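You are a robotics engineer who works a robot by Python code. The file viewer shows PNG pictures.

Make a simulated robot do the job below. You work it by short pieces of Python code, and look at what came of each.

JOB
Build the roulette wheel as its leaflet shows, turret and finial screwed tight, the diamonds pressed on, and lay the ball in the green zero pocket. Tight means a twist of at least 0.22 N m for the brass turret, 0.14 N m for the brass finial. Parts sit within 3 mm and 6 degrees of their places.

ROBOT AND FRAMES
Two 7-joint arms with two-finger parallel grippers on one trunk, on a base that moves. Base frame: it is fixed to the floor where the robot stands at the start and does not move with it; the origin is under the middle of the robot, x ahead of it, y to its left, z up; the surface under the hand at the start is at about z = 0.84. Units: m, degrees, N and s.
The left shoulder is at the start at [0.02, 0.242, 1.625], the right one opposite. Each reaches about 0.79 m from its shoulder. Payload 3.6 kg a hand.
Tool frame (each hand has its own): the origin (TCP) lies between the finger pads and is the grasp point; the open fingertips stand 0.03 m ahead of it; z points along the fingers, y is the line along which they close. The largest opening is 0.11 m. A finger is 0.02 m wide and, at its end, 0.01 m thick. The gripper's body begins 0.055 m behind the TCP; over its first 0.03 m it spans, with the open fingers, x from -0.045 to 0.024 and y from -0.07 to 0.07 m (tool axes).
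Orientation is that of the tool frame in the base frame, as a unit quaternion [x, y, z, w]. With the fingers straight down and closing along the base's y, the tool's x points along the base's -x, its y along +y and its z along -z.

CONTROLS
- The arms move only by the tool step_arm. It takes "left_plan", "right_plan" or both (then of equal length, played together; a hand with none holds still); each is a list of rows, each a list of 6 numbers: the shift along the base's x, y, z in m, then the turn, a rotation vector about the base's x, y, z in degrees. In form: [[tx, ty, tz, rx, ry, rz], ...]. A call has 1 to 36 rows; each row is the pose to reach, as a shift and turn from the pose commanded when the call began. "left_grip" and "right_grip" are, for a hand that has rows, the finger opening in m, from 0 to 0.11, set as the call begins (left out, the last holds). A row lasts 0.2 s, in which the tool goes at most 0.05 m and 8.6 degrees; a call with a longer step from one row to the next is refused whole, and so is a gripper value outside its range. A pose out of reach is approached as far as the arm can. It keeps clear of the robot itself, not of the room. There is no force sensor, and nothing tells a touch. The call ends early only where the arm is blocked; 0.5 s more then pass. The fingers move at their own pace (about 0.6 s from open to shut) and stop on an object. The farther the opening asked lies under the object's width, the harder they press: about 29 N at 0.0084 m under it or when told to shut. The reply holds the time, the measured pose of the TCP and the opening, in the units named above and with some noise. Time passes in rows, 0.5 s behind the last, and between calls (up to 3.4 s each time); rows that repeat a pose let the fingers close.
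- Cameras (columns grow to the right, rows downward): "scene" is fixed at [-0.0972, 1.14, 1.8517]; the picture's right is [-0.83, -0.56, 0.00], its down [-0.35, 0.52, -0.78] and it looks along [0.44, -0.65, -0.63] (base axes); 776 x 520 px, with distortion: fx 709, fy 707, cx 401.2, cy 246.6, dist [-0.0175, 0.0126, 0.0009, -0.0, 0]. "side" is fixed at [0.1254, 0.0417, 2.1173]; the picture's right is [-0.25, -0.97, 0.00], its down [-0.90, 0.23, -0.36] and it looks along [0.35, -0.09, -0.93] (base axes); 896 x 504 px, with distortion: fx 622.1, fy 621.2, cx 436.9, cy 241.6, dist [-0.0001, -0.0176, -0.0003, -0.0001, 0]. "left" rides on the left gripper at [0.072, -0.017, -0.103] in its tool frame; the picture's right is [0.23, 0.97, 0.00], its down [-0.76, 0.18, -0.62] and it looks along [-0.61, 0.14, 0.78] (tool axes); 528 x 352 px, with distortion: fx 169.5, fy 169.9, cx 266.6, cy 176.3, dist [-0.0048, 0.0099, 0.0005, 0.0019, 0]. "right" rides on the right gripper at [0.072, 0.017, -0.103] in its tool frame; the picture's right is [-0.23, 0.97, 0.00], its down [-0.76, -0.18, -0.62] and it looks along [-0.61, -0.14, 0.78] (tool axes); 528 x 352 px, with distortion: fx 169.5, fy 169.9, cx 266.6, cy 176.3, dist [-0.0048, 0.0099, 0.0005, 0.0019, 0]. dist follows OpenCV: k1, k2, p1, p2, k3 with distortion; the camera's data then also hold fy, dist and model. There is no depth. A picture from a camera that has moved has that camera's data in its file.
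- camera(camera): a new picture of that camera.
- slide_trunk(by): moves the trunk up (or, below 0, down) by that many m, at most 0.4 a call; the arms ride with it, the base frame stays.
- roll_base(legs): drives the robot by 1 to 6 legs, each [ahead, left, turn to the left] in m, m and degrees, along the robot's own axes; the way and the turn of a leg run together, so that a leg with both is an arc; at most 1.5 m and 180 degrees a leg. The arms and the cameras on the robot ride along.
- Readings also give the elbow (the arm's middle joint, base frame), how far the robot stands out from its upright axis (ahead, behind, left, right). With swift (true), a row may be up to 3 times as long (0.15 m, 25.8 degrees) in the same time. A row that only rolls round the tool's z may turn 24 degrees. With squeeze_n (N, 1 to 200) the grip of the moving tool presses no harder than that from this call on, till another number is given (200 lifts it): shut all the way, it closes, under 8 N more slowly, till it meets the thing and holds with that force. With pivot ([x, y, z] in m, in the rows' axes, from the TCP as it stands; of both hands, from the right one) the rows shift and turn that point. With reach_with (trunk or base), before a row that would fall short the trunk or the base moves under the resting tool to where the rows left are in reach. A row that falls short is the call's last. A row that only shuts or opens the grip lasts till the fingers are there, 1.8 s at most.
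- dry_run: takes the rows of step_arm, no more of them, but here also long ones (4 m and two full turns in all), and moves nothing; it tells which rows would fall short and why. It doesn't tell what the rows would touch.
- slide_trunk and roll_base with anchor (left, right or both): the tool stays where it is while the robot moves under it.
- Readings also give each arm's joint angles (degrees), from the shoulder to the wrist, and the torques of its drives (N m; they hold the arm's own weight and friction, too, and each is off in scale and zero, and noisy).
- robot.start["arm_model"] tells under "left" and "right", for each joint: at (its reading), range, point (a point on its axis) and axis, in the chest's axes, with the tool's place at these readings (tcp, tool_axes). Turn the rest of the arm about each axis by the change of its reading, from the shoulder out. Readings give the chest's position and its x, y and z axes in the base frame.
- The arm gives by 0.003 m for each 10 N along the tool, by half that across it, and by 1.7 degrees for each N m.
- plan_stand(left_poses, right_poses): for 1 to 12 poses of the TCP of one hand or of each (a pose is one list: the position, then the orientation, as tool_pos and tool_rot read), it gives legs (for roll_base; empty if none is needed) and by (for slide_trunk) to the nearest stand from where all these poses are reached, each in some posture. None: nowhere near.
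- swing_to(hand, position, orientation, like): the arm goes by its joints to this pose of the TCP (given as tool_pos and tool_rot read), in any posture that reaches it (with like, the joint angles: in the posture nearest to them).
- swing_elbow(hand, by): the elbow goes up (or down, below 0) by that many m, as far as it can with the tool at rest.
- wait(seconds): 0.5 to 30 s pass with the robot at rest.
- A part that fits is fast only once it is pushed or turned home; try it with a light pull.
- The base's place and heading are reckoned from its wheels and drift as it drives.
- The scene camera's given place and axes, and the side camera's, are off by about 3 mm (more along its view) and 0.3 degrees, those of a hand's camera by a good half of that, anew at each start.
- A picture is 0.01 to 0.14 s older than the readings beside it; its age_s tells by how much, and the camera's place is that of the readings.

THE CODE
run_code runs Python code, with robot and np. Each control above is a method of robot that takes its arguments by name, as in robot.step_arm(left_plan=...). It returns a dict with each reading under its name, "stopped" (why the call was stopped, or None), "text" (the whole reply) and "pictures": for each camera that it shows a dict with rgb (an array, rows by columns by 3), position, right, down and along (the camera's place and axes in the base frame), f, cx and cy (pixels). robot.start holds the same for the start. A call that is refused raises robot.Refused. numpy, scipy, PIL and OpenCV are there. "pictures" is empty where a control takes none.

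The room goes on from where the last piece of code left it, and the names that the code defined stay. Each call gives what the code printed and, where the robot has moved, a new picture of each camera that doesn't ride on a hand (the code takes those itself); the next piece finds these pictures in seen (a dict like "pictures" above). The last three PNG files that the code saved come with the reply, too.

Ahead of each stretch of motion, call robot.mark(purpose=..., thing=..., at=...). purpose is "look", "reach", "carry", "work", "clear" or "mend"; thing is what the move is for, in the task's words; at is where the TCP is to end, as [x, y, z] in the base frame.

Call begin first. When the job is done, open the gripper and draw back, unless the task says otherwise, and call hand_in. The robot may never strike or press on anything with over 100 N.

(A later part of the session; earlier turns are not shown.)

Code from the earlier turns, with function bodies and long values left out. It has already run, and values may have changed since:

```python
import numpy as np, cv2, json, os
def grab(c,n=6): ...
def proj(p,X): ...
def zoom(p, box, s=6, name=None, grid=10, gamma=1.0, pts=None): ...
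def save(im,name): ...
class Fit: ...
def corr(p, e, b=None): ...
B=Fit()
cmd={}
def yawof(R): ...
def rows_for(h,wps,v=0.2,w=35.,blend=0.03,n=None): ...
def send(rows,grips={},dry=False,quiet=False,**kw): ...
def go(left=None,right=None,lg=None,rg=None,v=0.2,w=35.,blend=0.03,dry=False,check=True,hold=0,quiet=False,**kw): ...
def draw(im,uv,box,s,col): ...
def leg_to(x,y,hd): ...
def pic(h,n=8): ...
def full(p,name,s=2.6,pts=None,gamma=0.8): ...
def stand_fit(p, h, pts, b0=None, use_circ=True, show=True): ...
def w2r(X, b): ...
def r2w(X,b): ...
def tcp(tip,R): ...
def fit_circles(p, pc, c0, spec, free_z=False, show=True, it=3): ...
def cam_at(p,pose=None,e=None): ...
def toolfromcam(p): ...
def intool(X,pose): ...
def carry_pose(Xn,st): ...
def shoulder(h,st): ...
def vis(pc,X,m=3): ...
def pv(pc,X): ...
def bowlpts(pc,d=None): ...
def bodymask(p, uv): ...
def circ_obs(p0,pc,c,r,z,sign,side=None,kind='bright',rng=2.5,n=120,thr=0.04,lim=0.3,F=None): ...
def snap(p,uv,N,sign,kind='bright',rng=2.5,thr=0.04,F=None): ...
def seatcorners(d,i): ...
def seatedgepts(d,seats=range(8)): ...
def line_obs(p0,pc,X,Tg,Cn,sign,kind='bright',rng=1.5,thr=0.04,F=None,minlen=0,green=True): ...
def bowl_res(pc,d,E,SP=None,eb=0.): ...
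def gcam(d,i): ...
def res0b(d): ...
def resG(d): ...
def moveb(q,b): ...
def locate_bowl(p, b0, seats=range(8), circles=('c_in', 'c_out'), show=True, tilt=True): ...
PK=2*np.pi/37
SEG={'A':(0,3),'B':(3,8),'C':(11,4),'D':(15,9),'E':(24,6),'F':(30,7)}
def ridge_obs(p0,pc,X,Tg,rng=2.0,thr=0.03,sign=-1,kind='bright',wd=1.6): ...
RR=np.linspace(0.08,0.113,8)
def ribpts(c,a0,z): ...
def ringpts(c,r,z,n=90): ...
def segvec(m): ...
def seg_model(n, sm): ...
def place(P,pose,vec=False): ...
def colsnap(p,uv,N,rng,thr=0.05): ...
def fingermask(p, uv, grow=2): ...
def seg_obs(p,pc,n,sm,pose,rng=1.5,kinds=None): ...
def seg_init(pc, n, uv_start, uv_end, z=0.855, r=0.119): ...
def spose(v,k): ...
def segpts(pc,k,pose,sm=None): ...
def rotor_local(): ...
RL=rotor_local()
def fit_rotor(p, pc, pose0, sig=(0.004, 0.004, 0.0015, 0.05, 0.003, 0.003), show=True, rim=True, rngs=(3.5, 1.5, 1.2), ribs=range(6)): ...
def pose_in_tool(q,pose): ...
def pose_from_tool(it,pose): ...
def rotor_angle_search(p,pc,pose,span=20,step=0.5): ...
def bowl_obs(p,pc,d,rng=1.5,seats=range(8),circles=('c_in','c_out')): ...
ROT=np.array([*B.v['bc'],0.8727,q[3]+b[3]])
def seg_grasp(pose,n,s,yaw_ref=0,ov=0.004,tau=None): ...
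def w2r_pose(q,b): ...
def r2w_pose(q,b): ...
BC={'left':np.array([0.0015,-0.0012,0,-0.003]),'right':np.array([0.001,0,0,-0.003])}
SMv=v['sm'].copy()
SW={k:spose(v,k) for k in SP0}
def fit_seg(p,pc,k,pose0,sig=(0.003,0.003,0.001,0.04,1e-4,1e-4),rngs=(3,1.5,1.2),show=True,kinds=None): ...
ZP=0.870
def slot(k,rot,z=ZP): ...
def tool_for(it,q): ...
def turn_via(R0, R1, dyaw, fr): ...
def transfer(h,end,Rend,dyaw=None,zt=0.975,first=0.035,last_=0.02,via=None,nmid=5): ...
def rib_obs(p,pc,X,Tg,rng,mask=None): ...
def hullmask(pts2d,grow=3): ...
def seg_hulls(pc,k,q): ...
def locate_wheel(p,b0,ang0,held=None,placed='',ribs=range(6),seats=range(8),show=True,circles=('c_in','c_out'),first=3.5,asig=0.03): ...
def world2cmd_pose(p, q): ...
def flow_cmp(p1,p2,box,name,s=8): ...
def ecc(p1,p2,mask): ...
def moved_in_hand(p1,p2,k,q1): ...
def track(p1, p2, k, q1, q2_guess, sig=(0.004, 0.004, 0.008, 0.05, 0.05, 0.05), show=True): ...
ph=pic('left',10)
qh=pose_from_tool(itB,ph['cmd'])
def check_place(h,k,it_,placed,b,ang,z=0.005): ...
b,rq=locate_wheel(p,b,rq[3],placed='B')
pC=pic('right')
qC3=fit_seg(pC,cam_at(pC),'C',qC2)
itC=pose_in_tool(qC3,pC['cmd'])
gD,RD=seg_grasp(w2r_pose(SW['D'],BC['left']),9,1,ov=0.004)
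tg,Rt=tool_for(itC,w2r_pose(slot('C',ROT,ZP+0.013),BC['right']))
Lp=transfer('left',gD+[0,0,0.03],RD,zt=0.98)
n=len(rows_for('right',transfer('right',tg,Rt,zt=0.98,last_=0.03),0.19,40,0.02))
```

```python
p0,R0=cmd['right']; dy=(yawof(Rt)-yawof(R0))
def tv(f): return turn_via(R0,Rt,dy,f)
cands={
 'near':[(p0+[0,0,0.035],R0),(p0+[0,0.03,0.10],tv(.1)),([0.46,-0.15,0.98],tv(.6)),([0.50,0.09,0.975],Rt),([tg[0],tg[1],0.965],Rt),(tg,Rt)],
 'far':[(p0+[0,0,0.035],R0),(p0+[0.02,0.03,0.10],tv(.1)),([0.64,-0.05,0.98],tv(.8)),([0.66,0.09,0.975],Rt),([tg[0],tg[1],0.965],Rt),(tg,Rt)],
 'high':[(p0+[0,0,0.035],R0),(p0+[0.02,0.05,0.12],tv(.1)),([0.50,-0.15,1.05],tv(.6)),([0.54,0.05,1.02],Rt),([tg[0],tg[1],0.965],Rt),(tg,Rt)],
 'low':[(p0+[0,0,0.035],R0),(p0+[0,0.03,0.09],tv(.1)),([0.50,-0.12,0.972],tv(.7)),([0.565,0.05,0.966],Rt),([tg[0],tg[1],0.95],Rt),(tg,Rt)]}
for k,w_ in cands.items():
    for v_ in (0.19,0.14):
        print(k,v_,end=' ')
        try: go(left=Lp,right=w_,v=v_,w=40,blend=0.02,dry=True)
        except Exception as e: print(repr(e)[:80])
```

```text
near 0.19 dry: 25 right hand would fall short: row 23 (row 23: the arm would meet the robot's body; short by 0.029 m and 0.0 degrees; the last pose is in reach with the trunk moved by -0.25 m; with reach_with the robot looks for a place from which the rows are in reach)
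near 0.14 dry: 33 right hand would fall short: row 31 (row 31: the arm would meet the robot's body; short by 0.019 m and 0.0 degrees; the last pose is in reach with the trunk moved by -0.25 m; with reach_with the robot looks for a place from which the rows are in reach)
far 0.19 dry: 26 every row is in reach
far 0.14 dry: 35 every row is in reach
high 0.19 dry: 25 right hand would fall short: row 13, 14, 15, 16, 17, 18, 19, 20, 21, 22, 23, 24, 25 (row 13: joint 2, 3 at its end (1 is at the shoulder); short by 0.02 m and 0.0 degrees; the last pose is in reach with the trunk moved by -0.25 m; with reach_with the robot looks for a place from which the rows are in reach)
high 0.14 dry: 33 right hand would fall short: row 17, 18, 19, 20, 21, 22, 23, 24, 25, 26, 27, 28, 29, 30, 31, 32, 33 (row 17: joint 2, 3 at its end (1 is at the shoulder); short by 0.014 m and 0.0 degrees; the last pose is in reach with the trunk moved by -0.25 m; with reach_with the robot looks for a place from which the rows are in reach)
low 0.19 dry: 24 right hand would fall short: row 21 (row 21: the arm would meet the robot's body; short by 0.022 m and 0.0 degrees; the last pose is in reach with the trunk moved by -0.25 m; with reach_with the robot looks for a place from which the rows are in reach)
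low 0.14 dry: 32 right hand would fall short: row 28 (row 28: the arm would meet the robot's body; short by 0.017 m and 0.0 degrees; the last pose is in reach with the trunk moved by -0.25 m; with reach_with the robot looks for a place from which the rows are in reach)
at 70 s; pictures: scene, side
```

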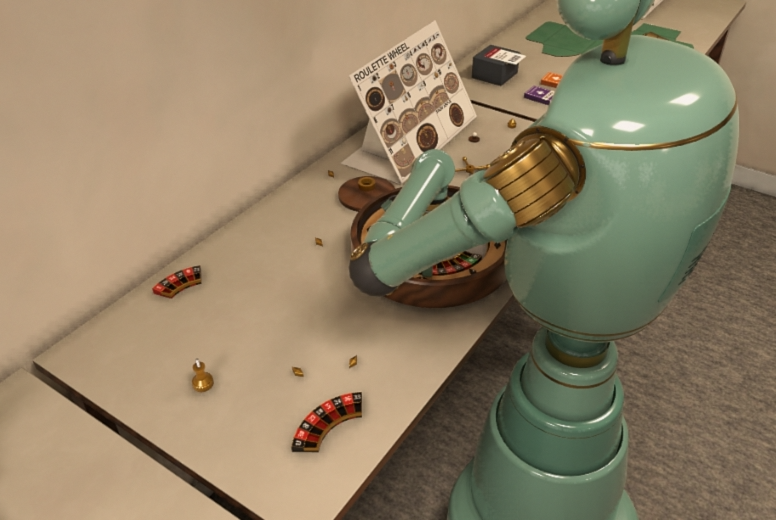

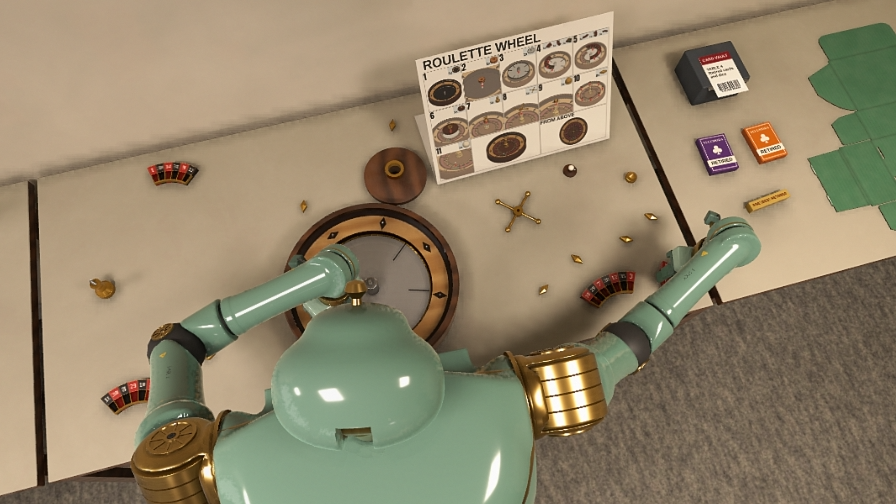

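```python
go(left=Lp,right=cands['far'],v=0.19,w=40,blend=0.02,lg=0.058)
ph=pic('right',10); pD=pic('left')
qh=pose_from_tool(itC,ph['cmd']); qt=track(pC,ph,'C',qC3,qh,sig=(0.001,0.001,0.001,0.02,0.02,0.02))
b,rq=locate_wheel(ph,BC['right'],ROT[3],held=('C',qh),placed='AB')
tg,Rt=tool_for(itC,world2cmd_pose(ph,slot('C',rq,ZP+0.007))); print(((tg-cmd['right'][0])*1000).round(2),np.degrees((Rt*cmd['right'][1].inv()).as_rotvec()).round(2))
full(ph,'a.png',pts=np.vstack([pv(ph['cam'],place(RL[0],rq))]+[segpts(ph['cam'],k,slot(k,rq),SMv) for k in 'AB']),gamma=0.7)
qD=fit_seg(pD,cam_at(pD),'D',w2r_pose(SW['D'],BC['left'])); print(qD[2])
full(pD,'b.png',pts=segpts(cam_at(pD),'D',qD,SMv),gamma=0.7)
```

```text
left pos [0.4387 0.5729 0.9033] yaw -100.2 err mm [ 1.  -0.5 -2.7] deg [-0.09 -0.09 -0.4 ] w 0.058 
   q [18.7, 99.0, -67.1, 117.8, 70.7, -36.3, -50.8] elbow [0.2398, 0.6535, 1.3175] 
   tq [2.87, 11.99, 4.42, 0.44, -0.19, 0.1, 0.19]
right pos [0.5763 0.1565 0.9189] yaw 149.2 err mm [-0.7  0.4 -0.9] deg [-0.28 -0.14 -0.08] w 0.0466 
   q [30.7, -11.4, -43.7, 83.7, 149.3, 125.8, 32.3] elbow [0.3549, -0.0664, 1.0327] 
   tq [10.83, -7.69, 0.57, 6.05, 0.08, 0.02, -0.06]
t 76.2 stopped None ["left joints allow a turn about the tool's z of: [120.0, -220.0]", "right joints allow a turn about the tool's z of: [0.0, -210.0]"] chest [0.1905, 0.1037, 1.2947]
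track C shift from guess mm [ 2.77 -6.43 13.49] deg [-0.27  5.94 -6.58] rms 1.15 3031
b mm [ 1.56 -1.88  0.49  4.1 ] sd [0.23 0.29 0.26 1.97] tilt [-0.06 -0.06] rotor -174.92+-0.30 rc [-0.08 -0.09  0.3 ] rms 0.39 [23, 20, 16] rib 2
    B off mm [-1.11  0.59  0.47] deg 0.18 7
[ 0.66  1.76 -6.19] [ 0.06  0.06 -0.68]
D mid [0.4423 0.5724 0.8531] ang 34.05 tilt [-0.  0.] sd [0.06 0.08 0.18] [0.07 0.01 0.01] rms 1.05 101
0.8411472223456158
at 76 s; pictures: scene, side, a.png, b.png
```

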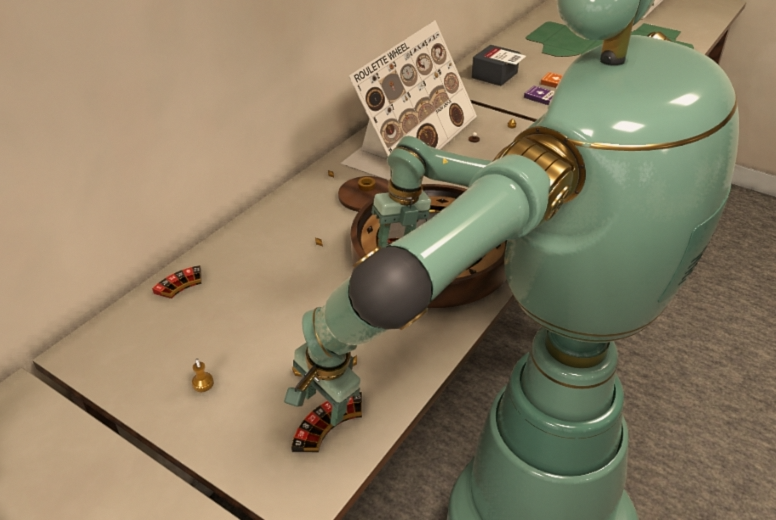

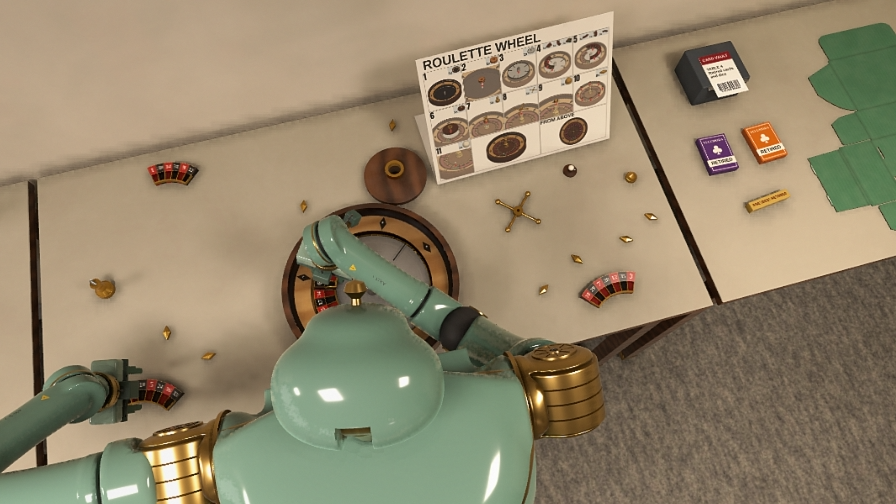

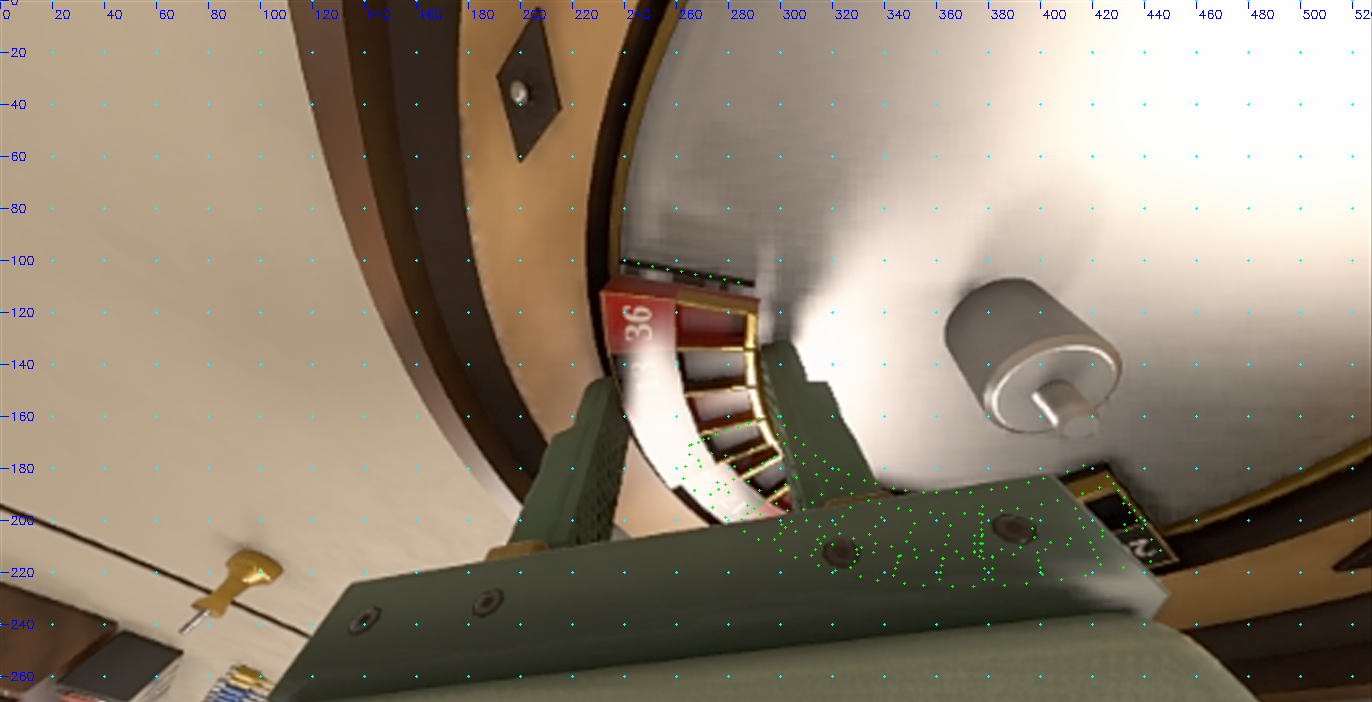

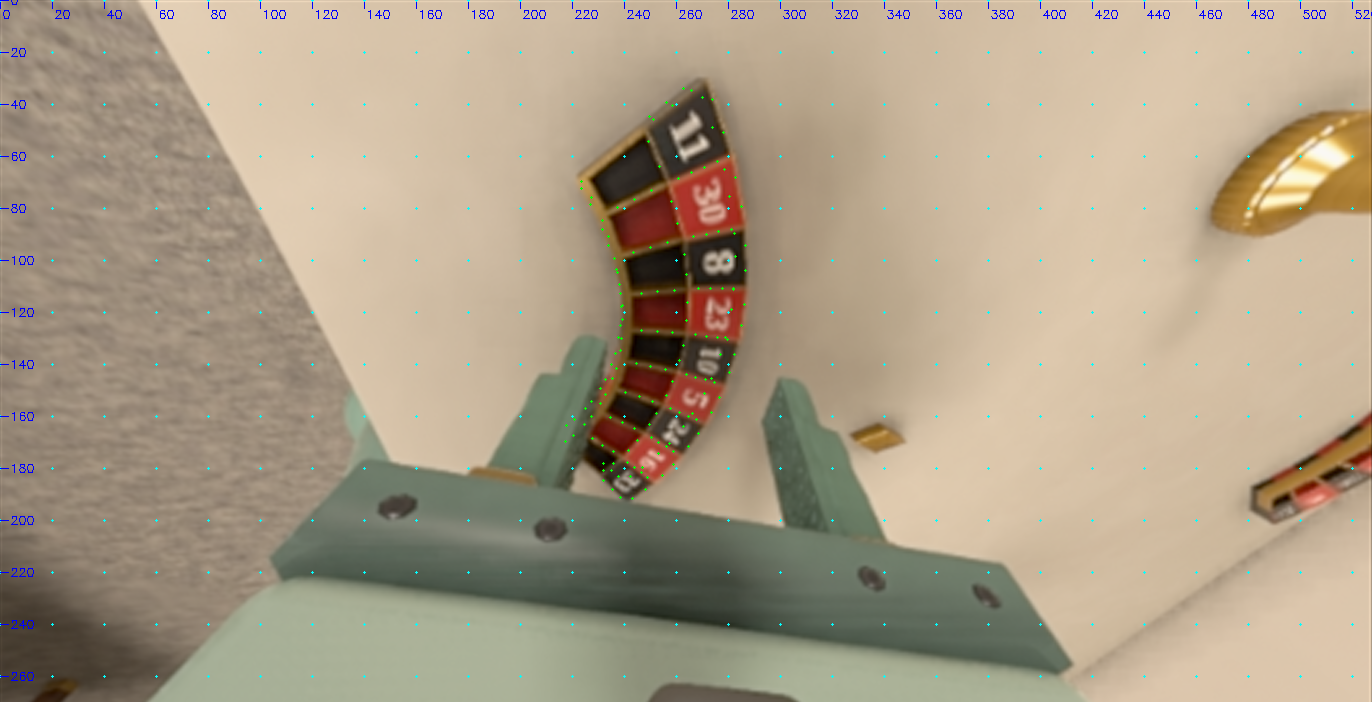

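```python
a=zoom(pC,(220,95,320,205),7,grid=0,gamma=0.8,pts=segpts(cam_at(pC),'C',qC3,SMv)); b_=zoom(ph,(220,95,320,205),7,grid=0,gamma=0.8,pts=segpts(cam_at(ph),'C',qh,SMv)); save(np.hstack([a,b_]),'a.png')
def rotor_by_side(ang,ribs=range(6),placed=''):
    ps=grab('side',6); pc=corr(ps,B.v['side']); X,T,_,_=RL; F=Fit(); F.add('a',[ang],0.05); q=lambda v:np.array([*ROT[:3],v['a'][0]])
    for it in range(2):
        i,uv,N=rib_obs(ps,pc,place(X,q(F.v)),place(T,q(F.v),True),2.0); m=np.isin(i//len(RR),list(ribs)); i,uv,N=i[m],uv[m],N[m]
        F.solve(lambda v:[((proj(pc,place(X[i],q(v)))-uv)*N).sum(1)/0.3])
    print('side: rotor %.2f'%np.degrees(F.v['a'][0]),len(i),'rms %.2f'%F.rms); return F.v['a'][0],ps
_,ps=rotor_by_side(ROT[3],ribs=[4,5])
print('cam-implied err',((toolfromcam(ph)[0]-cmd['right'][0])*1000).round(2))
```

```text
side: rotor -174.78 8 rms 0.09
cam-implied err [-1.88  1.22 -0.8 ]
at 76 s; pictures: a.png
```

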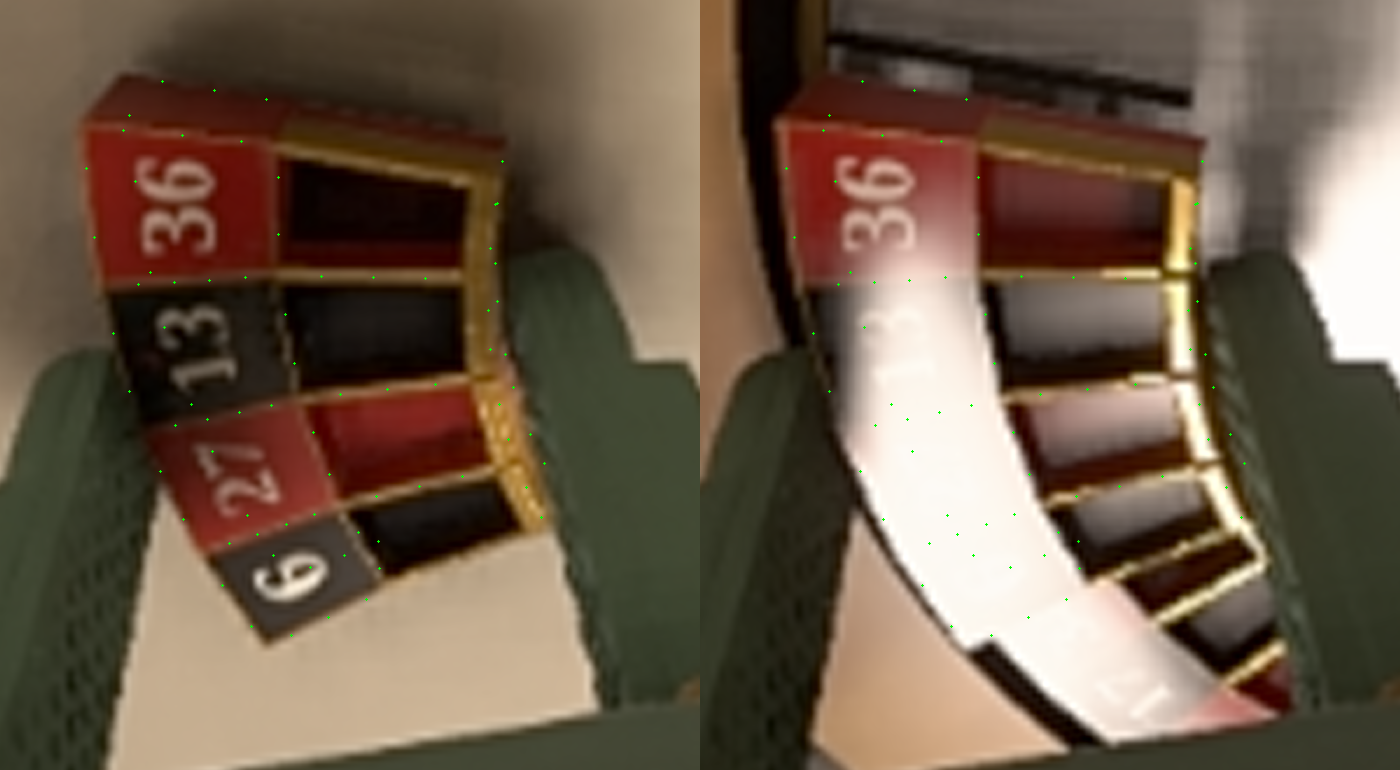

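```python
rq[3]=np.radians(-174.8)
tg,Rt=tool_for(itC,world2cmd_pose(ph,slot('C',rq,ZP+0.007)))
qD[2]=0.8403
gD,RD=seg_grasp(qD,9,1,ov=0.004)
go(right=[(tg+[0,0,0.003],Rt),(tg,Rt)],left=[(gD,RD)],v=0.04,blend=0.002)
p,b,rq,tg,Rt=check_place('right','C',itC,'B',b,rq[3],z=0.007)
zoom(p,(210,85,330,205),8,'a.png',gamma=0.8,pts=pv(p['cam'],place(RL[0],rq)))
pD=pic('left'); qD2=fit_seg(pD,cam_at(pD),'D',qD); g_,R_=seg_grasp(qD2,9,1,ov=0.004); print(((g_-cmd['left'][0])*1000).round(1))
```

```text
left pos [0.4365 0.5727 0.878 ] yaw -99.4 err mm [-0.2 -0.6  0.4] deg [-0.32 -0.07  0.26] w 0.058 
   q [17.6, 94.8, -68.4, 114.3, 66.4, -35.0, -48.7] elbow [0.2461, 0.6561, 1.2962] 
   tq [2.94, 11.96, 4.15, 0.6, -0.16, 0.2, 0.17]
right pos [0.576  0.1609 0.9142] yaw 148.7 err mm [-1.5  3.   0.6] deg [-0.36  0.09 -0.  ] w 0.0467 
   q [30.9, -11.6, -44.0, 82.1, 150.4, 123.8, 34.0] elbow [0.3574, -0.0657, 1.035] 
   tq [11.36, -7.93, 0.57, 6.04, 0.08, -0.06, -0.02]
t 77.6 stopped None ["left joints allow a turn about the tool's z of: [120.0, -220.0]", "right joints allow a turn about the tool's z of: [0.0, -210.0]"] chest [0.191, 0.1033, 1.2949]
b mm [ 2.28 -1.41  1.31  4.89] sd [0.23 0.37 0.28 2.64] tilt [-0.07  0.02] rotor -174.90+-0.32 rc [-0.07 -0.12  0.32] rms 0.41 [21, 19, 12] rib 2
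    B off mm [-1.18  0.63  0.52] deg 0.30 8
to go [-0.51 -0.61 -0.82] [ 0.01 -0.09 -0.14]
D mid [0.4437 0.5726 0.8517] ang 33.63 tilt [-0.  0.] sd [0.07 0.07 0.15] [0.07 0.01 0.01] rms 1.06 89
[ 1.4  0.3 -0.6]
at 78 s; pictures: scene, side, a.png
```

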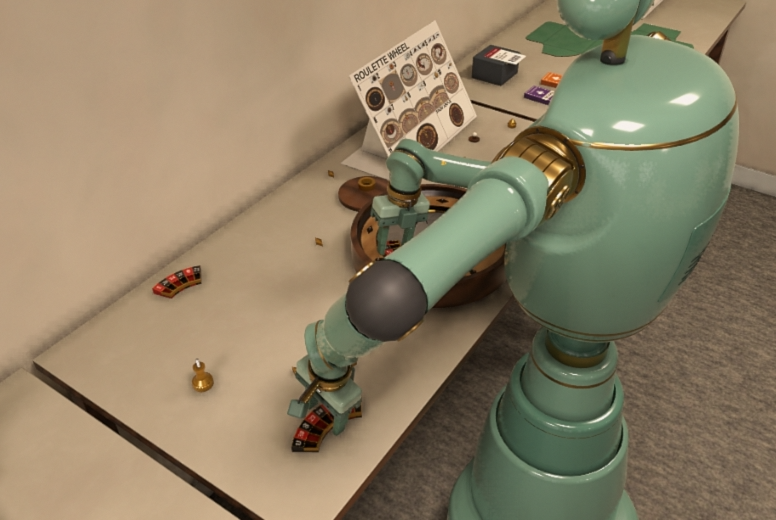

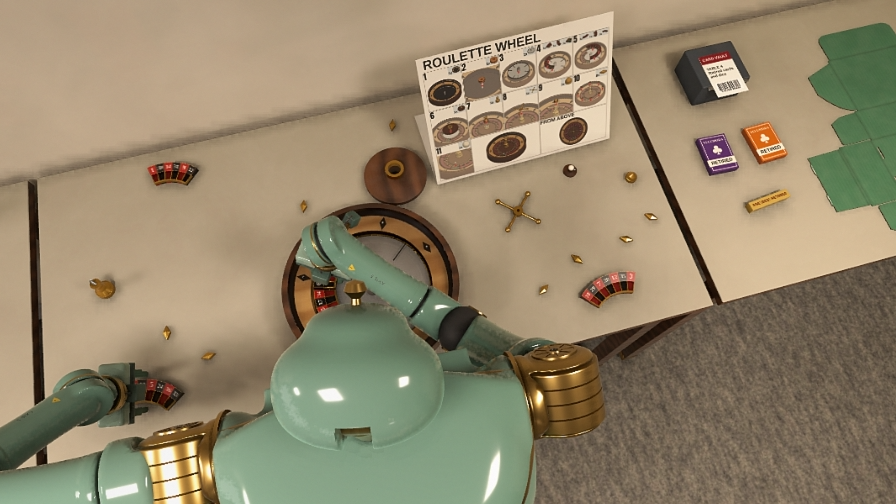

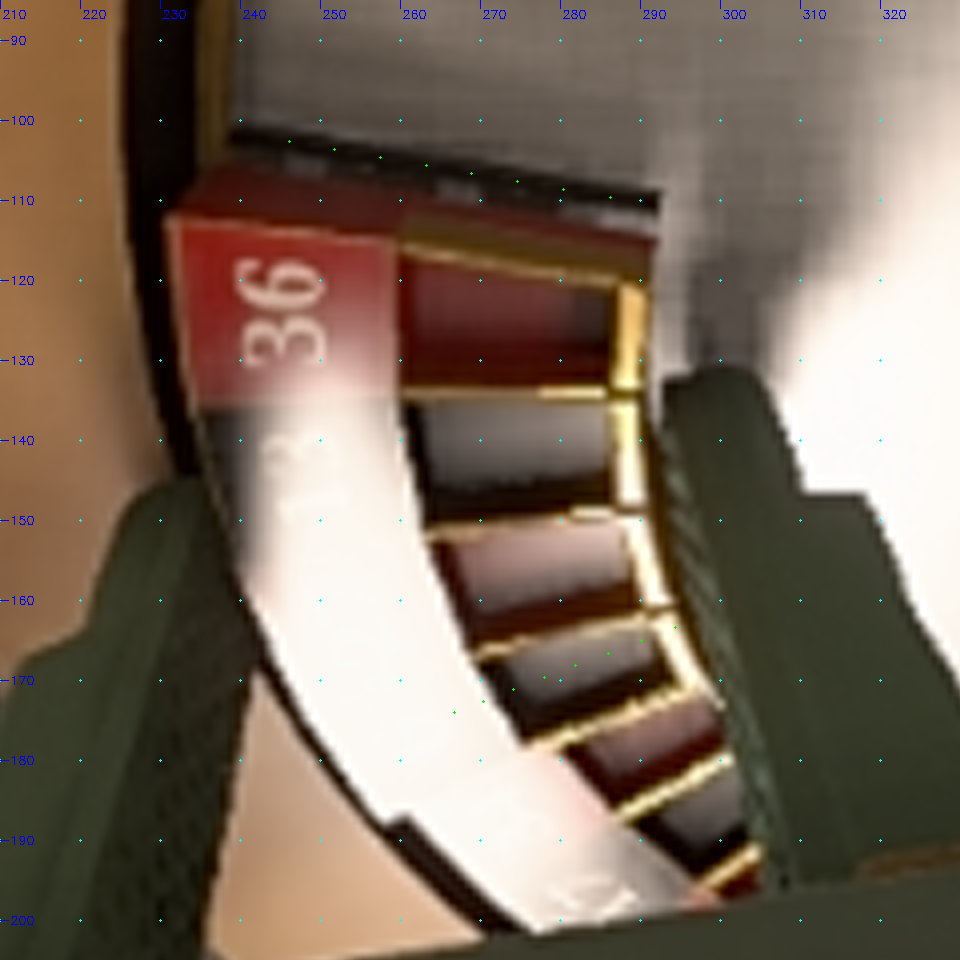

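```python
go(right=[(tg,cmd['right'][1])],left=[(g_,cmd['left'][1])],v=0.02,quiet=True)
p,b,rq,tg,Rt=check_place('right','C',itC,'B',b,rq[3],z=0.007)
e=(tg-cmd['right'][0])*1000
pD=pic('left'); qD2=fit_seg(pD,cam_at(pD),'D',qD); g_,R_=seg_grasp(qD2,9,1,ov=0.004); print(((g_-cmd['left'][0])*1000).round(1))
if np.hypot(*e[:2])<0.7:
    pre=p; robot.mark(purpose='clear',thing='4-pocket segment',at=list(cmd['right'][0]+[0,0,0.05]))
    send({'left':[[0]*6],'right':[[0]*6]},{'right':0.056,'left':0.0},squeeze_n=15)
    p=pic('right',8); b,rq=locate_wheel(p,b,rq[3],placed='BC')
    qt=track(pre,p,'C',pose_from_tool(itC,pre['cmd']),world2cmd_pose(p,slot('C',rq)))
    zoom(p,(210,85,330,205),8,'a.png',gamma=0.8,pts=segpts(p['cam'],'C',slot('C',rq),SMv))
    pD=pic('left'); qD3=fit_seg(pD,cam_at(pD),'D',qD2); itD=pose_in_tool(qD3,pD['cmd'])
```

```text
b mm [ 2.56 -2.04  0.94  6.44] sd [0.23 0.38 0.29 2.65] tilt [-0.08  0.  ] rotor -173.76+-0.60 rc [-0.    0.19  0.21] rms 0.30 [25, 18, 12] rib 0
    B off mm [-0.01  0.76  0.21] deg 0.27 9
to go [-1.61  1.81  0.37] [ 0.02 -0.07  0.91]
D mid [0.4435 0.5728 0.851 ] ang 33.73 tilt [-0.  0.] sd [0.07 0.07 0.15] [0.07 0.01 0.01] rms 1.10 90
[-0.2  0.2 -0.7]
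at 78 s; pictures: scene, side
```

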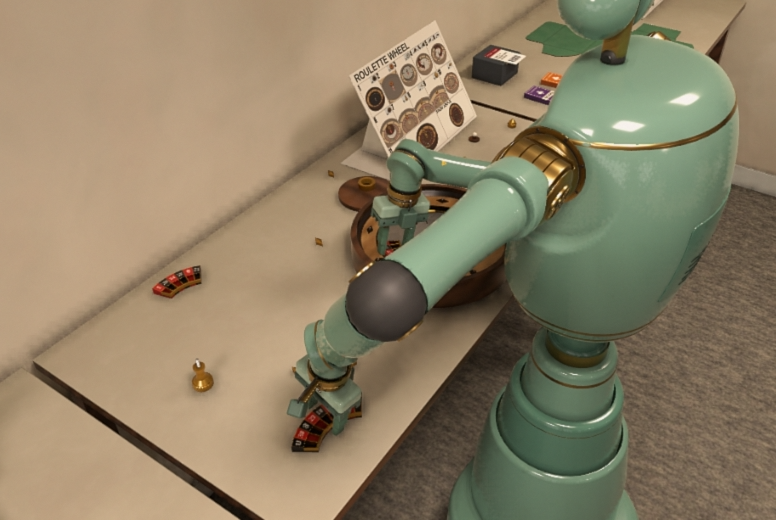

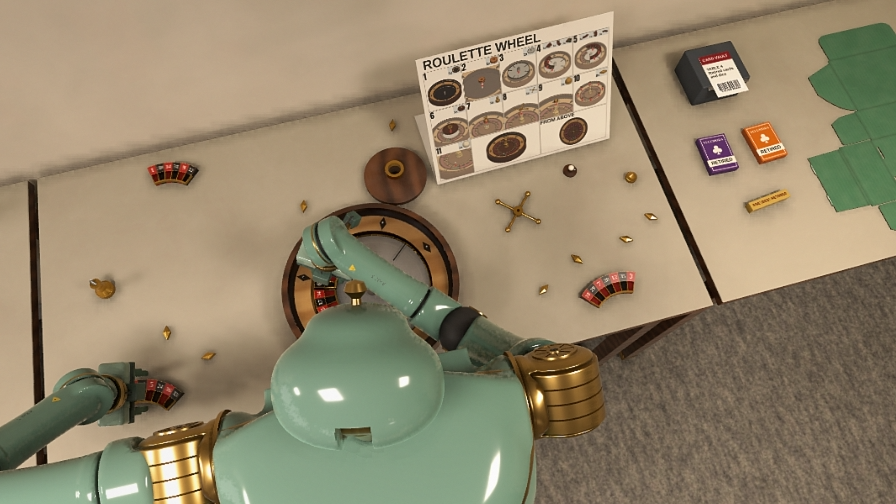

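```python
a_,ps=rotor_by_side(ROT[3],ribs=[4,5])
b,rq=locate_wheel(p,b,np.radians(-174.85),held=('C',pose_from_tool(itC,p['cmd'])),placed='',asig=0.001)
tg,Rt=tool_for(itC,world2cmd_pose(p,slot('C',rq,ZP+0.007))); print('to go',((tg-cmd['right'][0])*1000).round(2))
zoom(p,(220,85,310,145),12,'a.png',gamma=0.7,pts=pv(p['cam'],place(RL[0],rq)))
```

```text
side: rotor -174.78 8 rms 0.11
b mm [ 2.58 -2.04  0.93  6.75] sd [0.23 0.38 0.29 2.69] tilt [-0.06  0.01] rotor -174.85+-0.06 rc [0. 0. 0.] rms 0.22 [25, 18, 12] rib 0
to go [-0.15  0.71  0.38]
at 78 s; pictures: a.png
```

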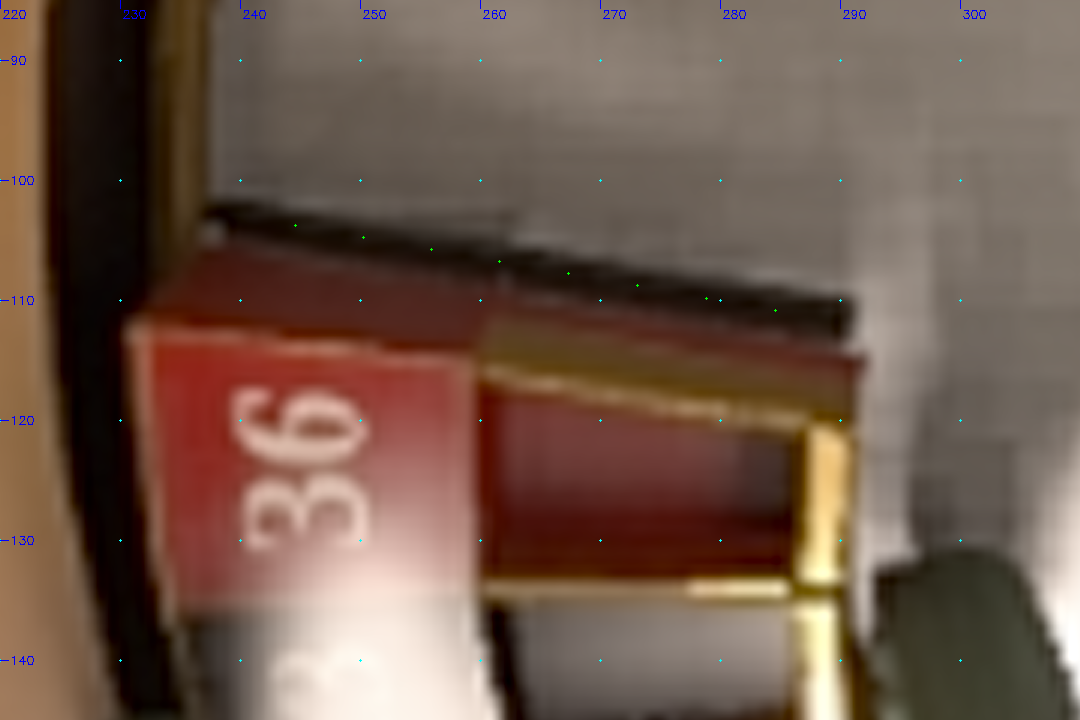

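```python
go(right=[(cmd['right'][0]+[-0.0003,0.0005,0.0002],None)],v=0.02,quiet=True)
p=pic('right',8); b,rq=locate_wheel(p,b,np.radians(-174.82),held=('C',pose_from_tool(itC,p['cmd'])),placed='',asig=0.001)
tg,Rt=tool_for(itC,world2cmd_pose(p,slot('C',rq,ZP+0.007))); e=(tg-cmd['right'][0])*1000; print('to go',e.round(2))
if np.hypot(*e[:2])<0.7:
    pre=p; robot.mark(purpose='clear',thing='4-pocket segment',at=list(cmd['right'][0]+[0,0,0.05]))
    send({'left':[[0]*6],'right':[[0]*6]},{'right':0.056,'left':0.0},squeeze_n=15)
    p=pic('right',8); b,rq=locate_wheel(p,b,rq[3],placed='BC',asig=0.002)
    qt=track(pre,p,'C',pose_from_tool(itC,pre['cmd']),world2cmd_pose(p,slot('C',rq)))
    zoom(p,(210,85,330,205),8,'a.png',gamma=0.8,pts=segpts(p['cam'],'C',slot('C',rq),SMv))
    pD=pic('left'); qD3=fit_seg(pD,cam_at(pD),'D',qD2); itD=pose_in_tool(qD3,pD['cmd'])
```

```text
b mm [ 2.16 -2.28  0.83  5.34] sd [0.23 0.38 0.29 2.67] tilt [-0.   -0.04] rotor -174.82+-0.06 rc [0. 0. 0.] rms 0.25 [25, 18, 12] rib 0
to go [0.43 0.53 0.28]
left pos [0.4368 0.5726 0.876 ] yaw -99.4 err mm [-1.4 -1.  -1. ] deg [-0.32 -0.07  0.26] w 0.0464 
   q [17.6, 94.6, -68.2, 114.0, 66.7, -35.2, -49.0] elbow [0.2456, 0.6549, 1.2959] 
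   tq [2.74, 12.04, 4.04, 0.54, -0.12, 0.28, 0.12]
right pos [0.5766 0.1585 0.9136] yaw 148.4 err mm [-0.1  0.7  0.6] deg [ 0.04  0.23 -0.2 ] w 0.0555 
   q [30.5, -11.7, -43.5, 82.1, 150.6, 123.4, 33.9] elbow [0.3545, -0.0628, 1.0367] 
   tq [10.46, -7.33, 0.66, 5.4, 0.06, -0.18, -0.03]
t 80.2 stopped None ["left joints allow a turn about the tool's z of: [120.0, -220.0]", "right joints allow a turn about the tool's z of: [0.0, -210.0]"] chest [0.1907, 0.1032, 1.2949]
b mm [ 2.31 -0.84  0.28 -0.1 ] sd [0.23 0.29 0.23 2.16] tilt [-0.07  0.09] rotor -174.84+-0.11 rc [-0.1   0.15  0.77] rms 0.62 [26, 18, 15] rib 0
    B off mm [-0.43  0.48  0.23] deg 0.33 12
    C off mm [0.04 0.11 0.55] deg -0.68 20
track C shift from guess mm [-0.33  0.53  0.34] deg [-0.36 -1.4   0.8 ] rms 0.38 3031
D mid [0.4438 0.5726 0.8516] ang 33.83 tilt [-0.  0.] sd [0.07 0.07 0.16] [0.08 0.01 0.01] rms 1.06 84
at 80 s; pictures: scene, side, a.png
```

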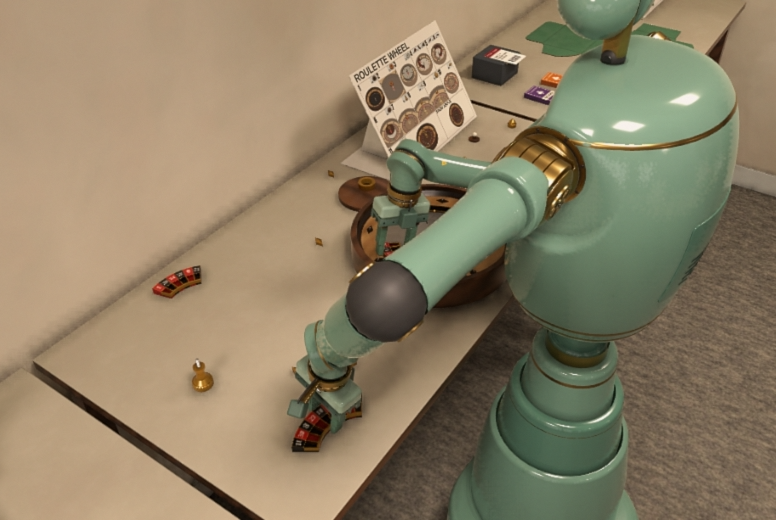

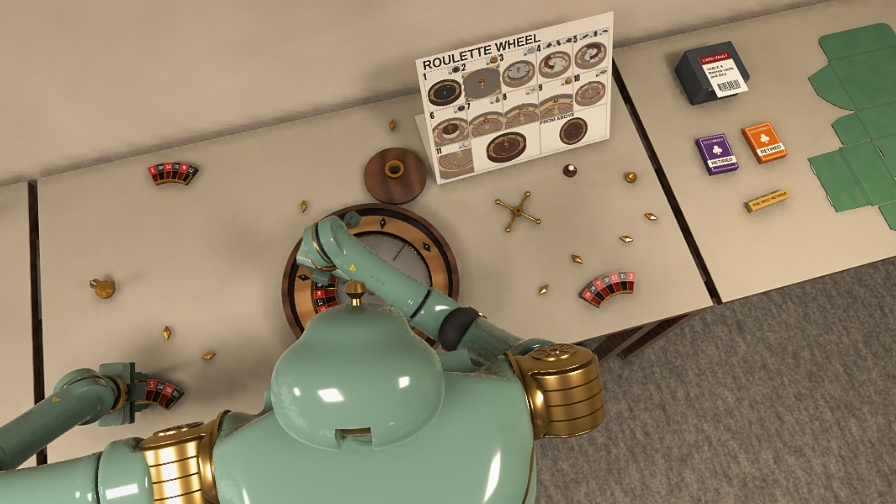

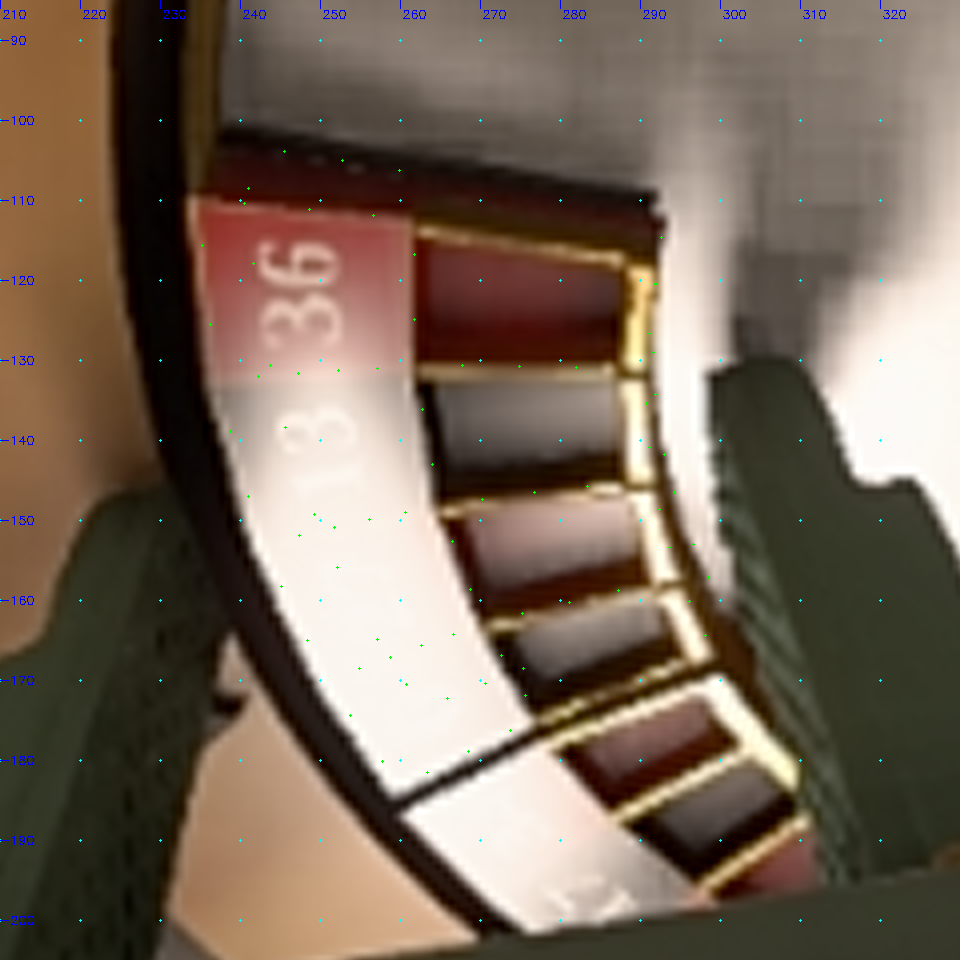

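```python
ROT[3]=np.radians(-174.8)
tg,Rt=tool_for(itD,w2r_pose(slot('D',ROT,ZP+0.019),BC['left'])); print(tg,yawof(Rt))
gF,RF_=seg_grasp(w2r_pose(SW['F'],BC['right']),7,-1,ov=0.004); print(gF,yawof(RF_))
robot.mark(purpose='carry',thing='9-pocket segment',at=list(tg-[0,0,0.012]))
Lp=transfer('left',tg,Rt,zt=0.985,last_=0.025); Rp_=transfer('right',gF+[0,0,0.03],RF_,zt=0.975,first=0.03,via=[0.62,-0.1,0.975])
go(left=Lp,right=Rp_,v=0.19,w=40,blend=0.02,rg=0.058)
ph=pic('left',10); pF=pic('right')
qh=pose_from_tool(itD,ph['cmd']); qt=track(pD,ph,'D',qD3,qh,sig=(0.001,0.001,0.001,0.02,0.02,0.02))
b,rq=locate_wheel(ph,BC['left'],ROT[3],held=('D',qh),placed='ABC')
tg,Rt=tool_for(itD,world2cmd_pose(ph,slot('D',rq,ZP+0.007))); print(((tg-cmd['left'][0])*1000).round(2),np.degrees((Rt*cmd['left'][1].inv()).as_rotvec()).round(2))
full(ph,'a.png',pts=np.vstack([pv(ph['cam'],place(RL[0],rq)),segpts(cam_at(ph),'D',qh,SMv)]+[segpts(ph['cam'],k,slot(k,rq),SMv) for k in 'ABC']),gamma=0.7)
qF=fit_seg(pF,cam_at(pF),'F',w2r_pose(SW['F'],BC['right'])); print(qF[2])
```

```text
[0.61952231 0.07445389 0.92589368] -94.1315047339722
[ 0.41243396 -0.40784895  0.87619828] 98.75694783614635
left pos [0.6193 0.0718 0.926 ] yaw -94.3 err mm [-0.2 -2.7  0.1] deg [-0.03  0.01 -0.19] w 0.0462 
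   q [51.6, 5.5, -67.3, 83.3, 74.8, -115.0, 11.2] elbow [0.4618, 0.3345, 1.0887] 
   tq [11.97, -3.13, 5.2, 4.41, -0.25, 0.0, 0.16]
right pos [ 0.4132 -0.4082  0.9053] yaw 99.0 err mm [ 0.8 -0.4 -0.9] deg [-0.07  0.15  0.27] w 0.0577 
   q [-3.8, 14.0, 44.2, 112.0, 151.5, 139.1, -8.4] elbow [0.1753, -0.2341, 0.996] 
   tq [4.26, 5.97, 0.89, 5.68, 0.08, -0.04, 0.0]
t 85.0 stopped None ["left joints allow a turn about the tool's z of: [180.0, -180.0]", "right joints allow a turn about the tool's z of: [230.0, -170.0]"] chest [0.191, 0.1019, 1.2949]
track D shift from guess mm [-0.03 -0.07 -0.09] deg [ 0.22 -0.18 -0.12] rms 0.21 5949
b mm [ 1.48 -2.14 -0.08 -6.28] sd [0.3  0.34 0.3  2.48] tilt [-0.07 -0.03] rotor -174.38+-0.38 rc [ 0.06 -0.19  0.13] rms 0.31 [20, 20, 13] rib 0
    C off mm [ 0.3  -0.22  0.03] deg -0.01 10
[  0.43   1.4  -11.42] [0.07 0.03 0.6 ]
F mid [ 0.418  -0.4051  0.8515] ang 42.72 tilt [0. 0.] sd [0.07 0.11 0.23] [0.1  0.01 0.01] rms 1.04 85
0.8394931454111612
at 85 s; pictures: scene, side, a.png
```

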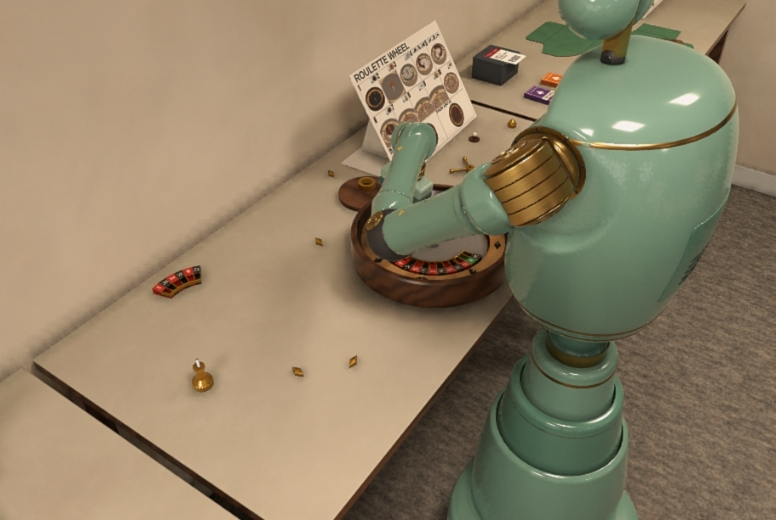

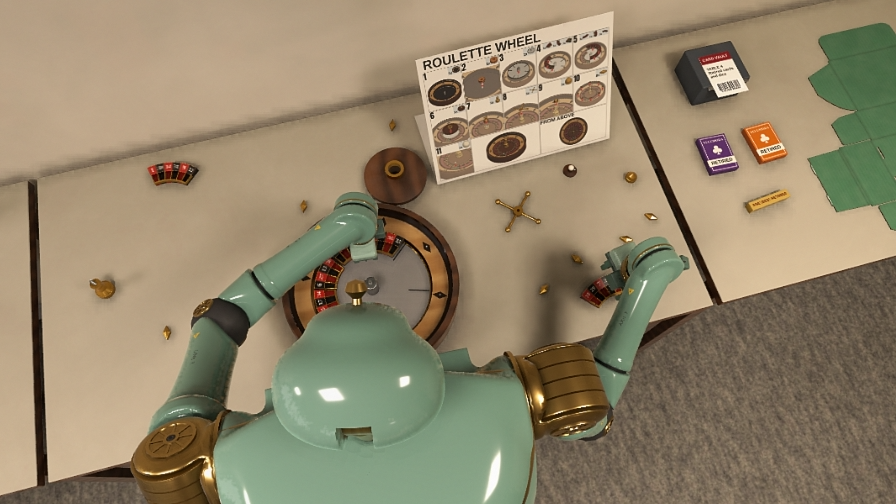

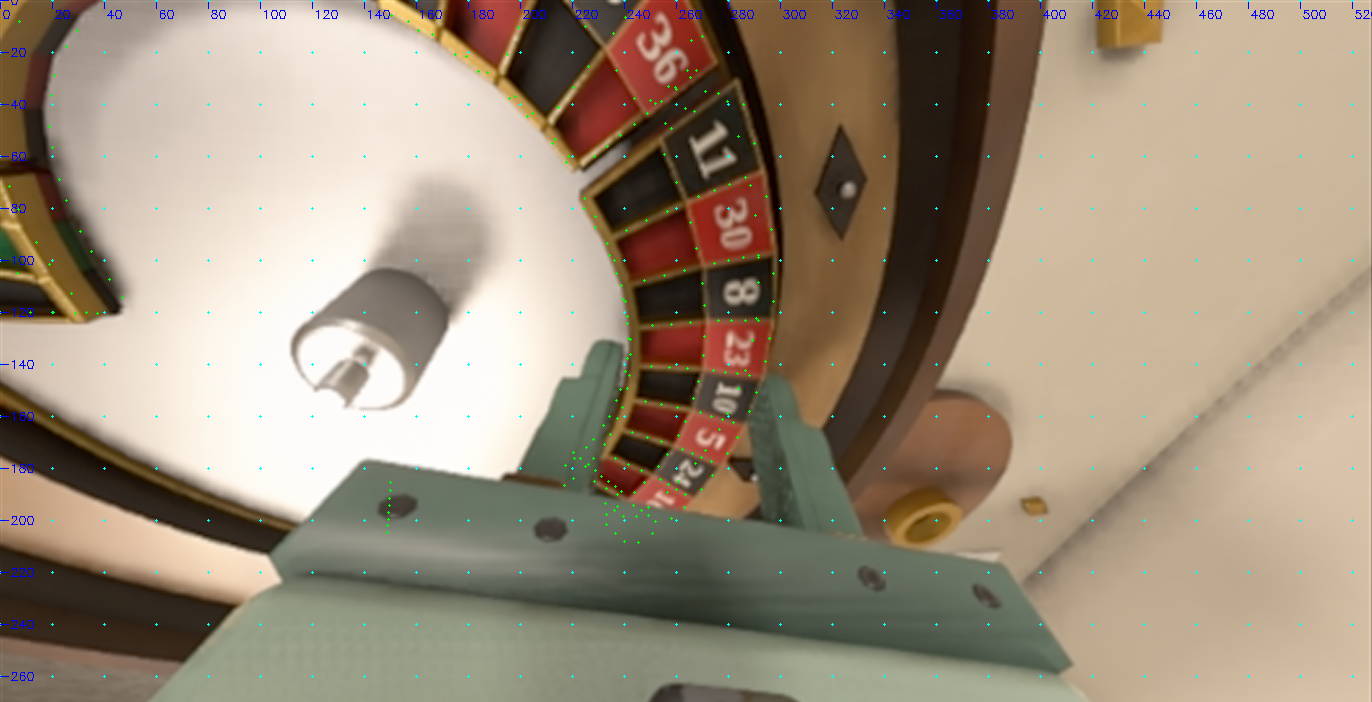

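```python
a_,ps=rotor_by_side(ROT[3],ribs=[5])
def check_place(h,k,it_,placed,b,ang,z=0.007,asig=0.002,p=None):
    p=p or pic(h,8); qh=pose_from_tool(it_,p['cmd'])
    b,rq=locate_wheel(p,b,ang,held=(k,qh),placed=placed,asig=asig)
    q=slot(k,rq,ZP+z); tg,Rt=tool_for(it_,world2cmd_pose(p,q)); e=(tg-cmd[h][0])*1000; phi=q[3]-SEG[k][1]*PK/2
    print('to go',e.round(2),np.degrees((Rt*cmd[h][1].inv()).as_rotvec()).round(2),'radial %.2f tangential %.2f'%(e[0]*np.cos(phi)+e[1]*np.sin(phi),-e[0]*np.sin(phi)+e[1]*np.cos(phi)))
    # clearance of the four corners
    qw=pose_from_tool(it_,p['cmd']); qc=world2cmd_pose(p,q); n=SEG[k][1]; out=[]
    for a,s in((0,1),(-n*PK,-1)):
        for r_ in(0.076,0.117):
            P_=np.array([r_*np.cos(a),r_*np.sin(a),0]); D=place(P_,qw)-place(P_,qc); A=qc[3]+a
            out.append((round(1.0-s*1000*(-D[0]*np.sin(A)+D[1]*np.cos(A)),2),round(1000*(D[0]*np.cos(A)+D[1]*np.sin(A)),2)))
    print('   corners (rib clearance, outward):',[(float(a),float(c)) for a,c in out])
    return p,b,rq,tg,Rt,min(o[0] for o in out),max(o[1] for o in out)
p,b,rq,tg,Rt,cl,ow=check_place('left','D',itD,'ABC',b,a_,p=ph)
gF,RF_=seg_grasp(qF,7,-1,ov=0.0042)
go(left=[(tg+[0,0,0.007],Rt),(tg,Rt)],right=[(gF,RF_)],v=0.04,blend=0.002)
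p,b,rq,tg,Rt,cl,ow=check_place('left','D',itD,'ABC',b,a_)
pF=pic('right'); qF2=fit_seg(pF,cam_at(pF),'F',qF); g_,R_=seg_grasp(qF2,7,-1,ov=0.0042); print(((g_-cmd['right'][0])*1000).round(1))
```

```text
side: rotor -174.59 8 rms 0.11
b mm [ 1.48 -2.1  -0.11 -7.38] sd [0.3  0.34 0.3  2.37] tilt [-0.08 -0.03] rotor -174.58+-0.11 rc [ 0.03 -0.18  0.15] rms 0.29 [20, 20, 13] rib 0
    C off mm [ 0.18 -0.07  0.03] deg 0.02 10
to go [  0.39   1.16 -11.39] [0.08 0.03 0.48] radial 0.30 tangential 1.19
   corners (rib clearance, outward): [(1.79, -0.55), (2.13, -0.55), (-0.18, 0.13), (-0.52, 0.13)]
left pos [0.6193 0.0747 0.9141] yaw -93.7 err mm [-0.6 -0.9 -0.4] deg [-0.08 -0.09 -0.09] w 0.0462 
   q [50.8, 5.6, -67.7, 82.1, 73.0, -112.9, 10.0] elbow [0.4594, 0.3354, 1.0869] 
   tq [11.82, -3.97, 4.97, 4.36, -0.27, 0.08, 0.11]
right pos [ 0.4121 -0.4051  0.8768] yaw 99.0 err mm [-0.4  0.9  0.2] deg [-0.07  0.15  0.36] w 0.0577 
   q [0.5, 7.2, 48.2, 108.3, 147.0, 133.8, -13.7] elbow [0.1956, -0.1989, 0.9862] 
   tq [4.73, 5.1, -0.11, 5.58, 0.1, -0.08, -0.05]
t 86.5 stopped None ["left joints allow a turn about the tool's z of: [180.0, -180.0]", "right joints allow a turn about the tool's z of: [230.0, -170.0]"] chest [0.1912, 0.1021, 1.2952]
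b mm [ 1.57 -1.52  0.6  -5.28] sd [0.26 0.32 0.27 2.29] tilt [-0.09  0.01] rotor -174.60+-0.11 rc [ 0.04 -0.07  0.09] rms 0.30 [24, 18, 16] rib 0
    C off mm [ 0.16 -0.27  0.09] deg 0.02 10
to go [-0.08 -0.7  -0.71] [ 0.01 -0.04 -0.14] radial -0.03 tangential -0.70
   corners (rib clearance, outward): [(0.48, 0.33), (0.38, 0.33), (1.53, -0.32), (1.63, -0.32)]
F mid [ 0.4181 -0.4057  0.8514] ang 42.76 tilt [0. 0.] sd [0.07 0.1  0.17] [0.09 0.01 0.01] rms 1.13 81
[ 0.1 -0.6 -0.1]
at 87 s; pictures: scene, side
```

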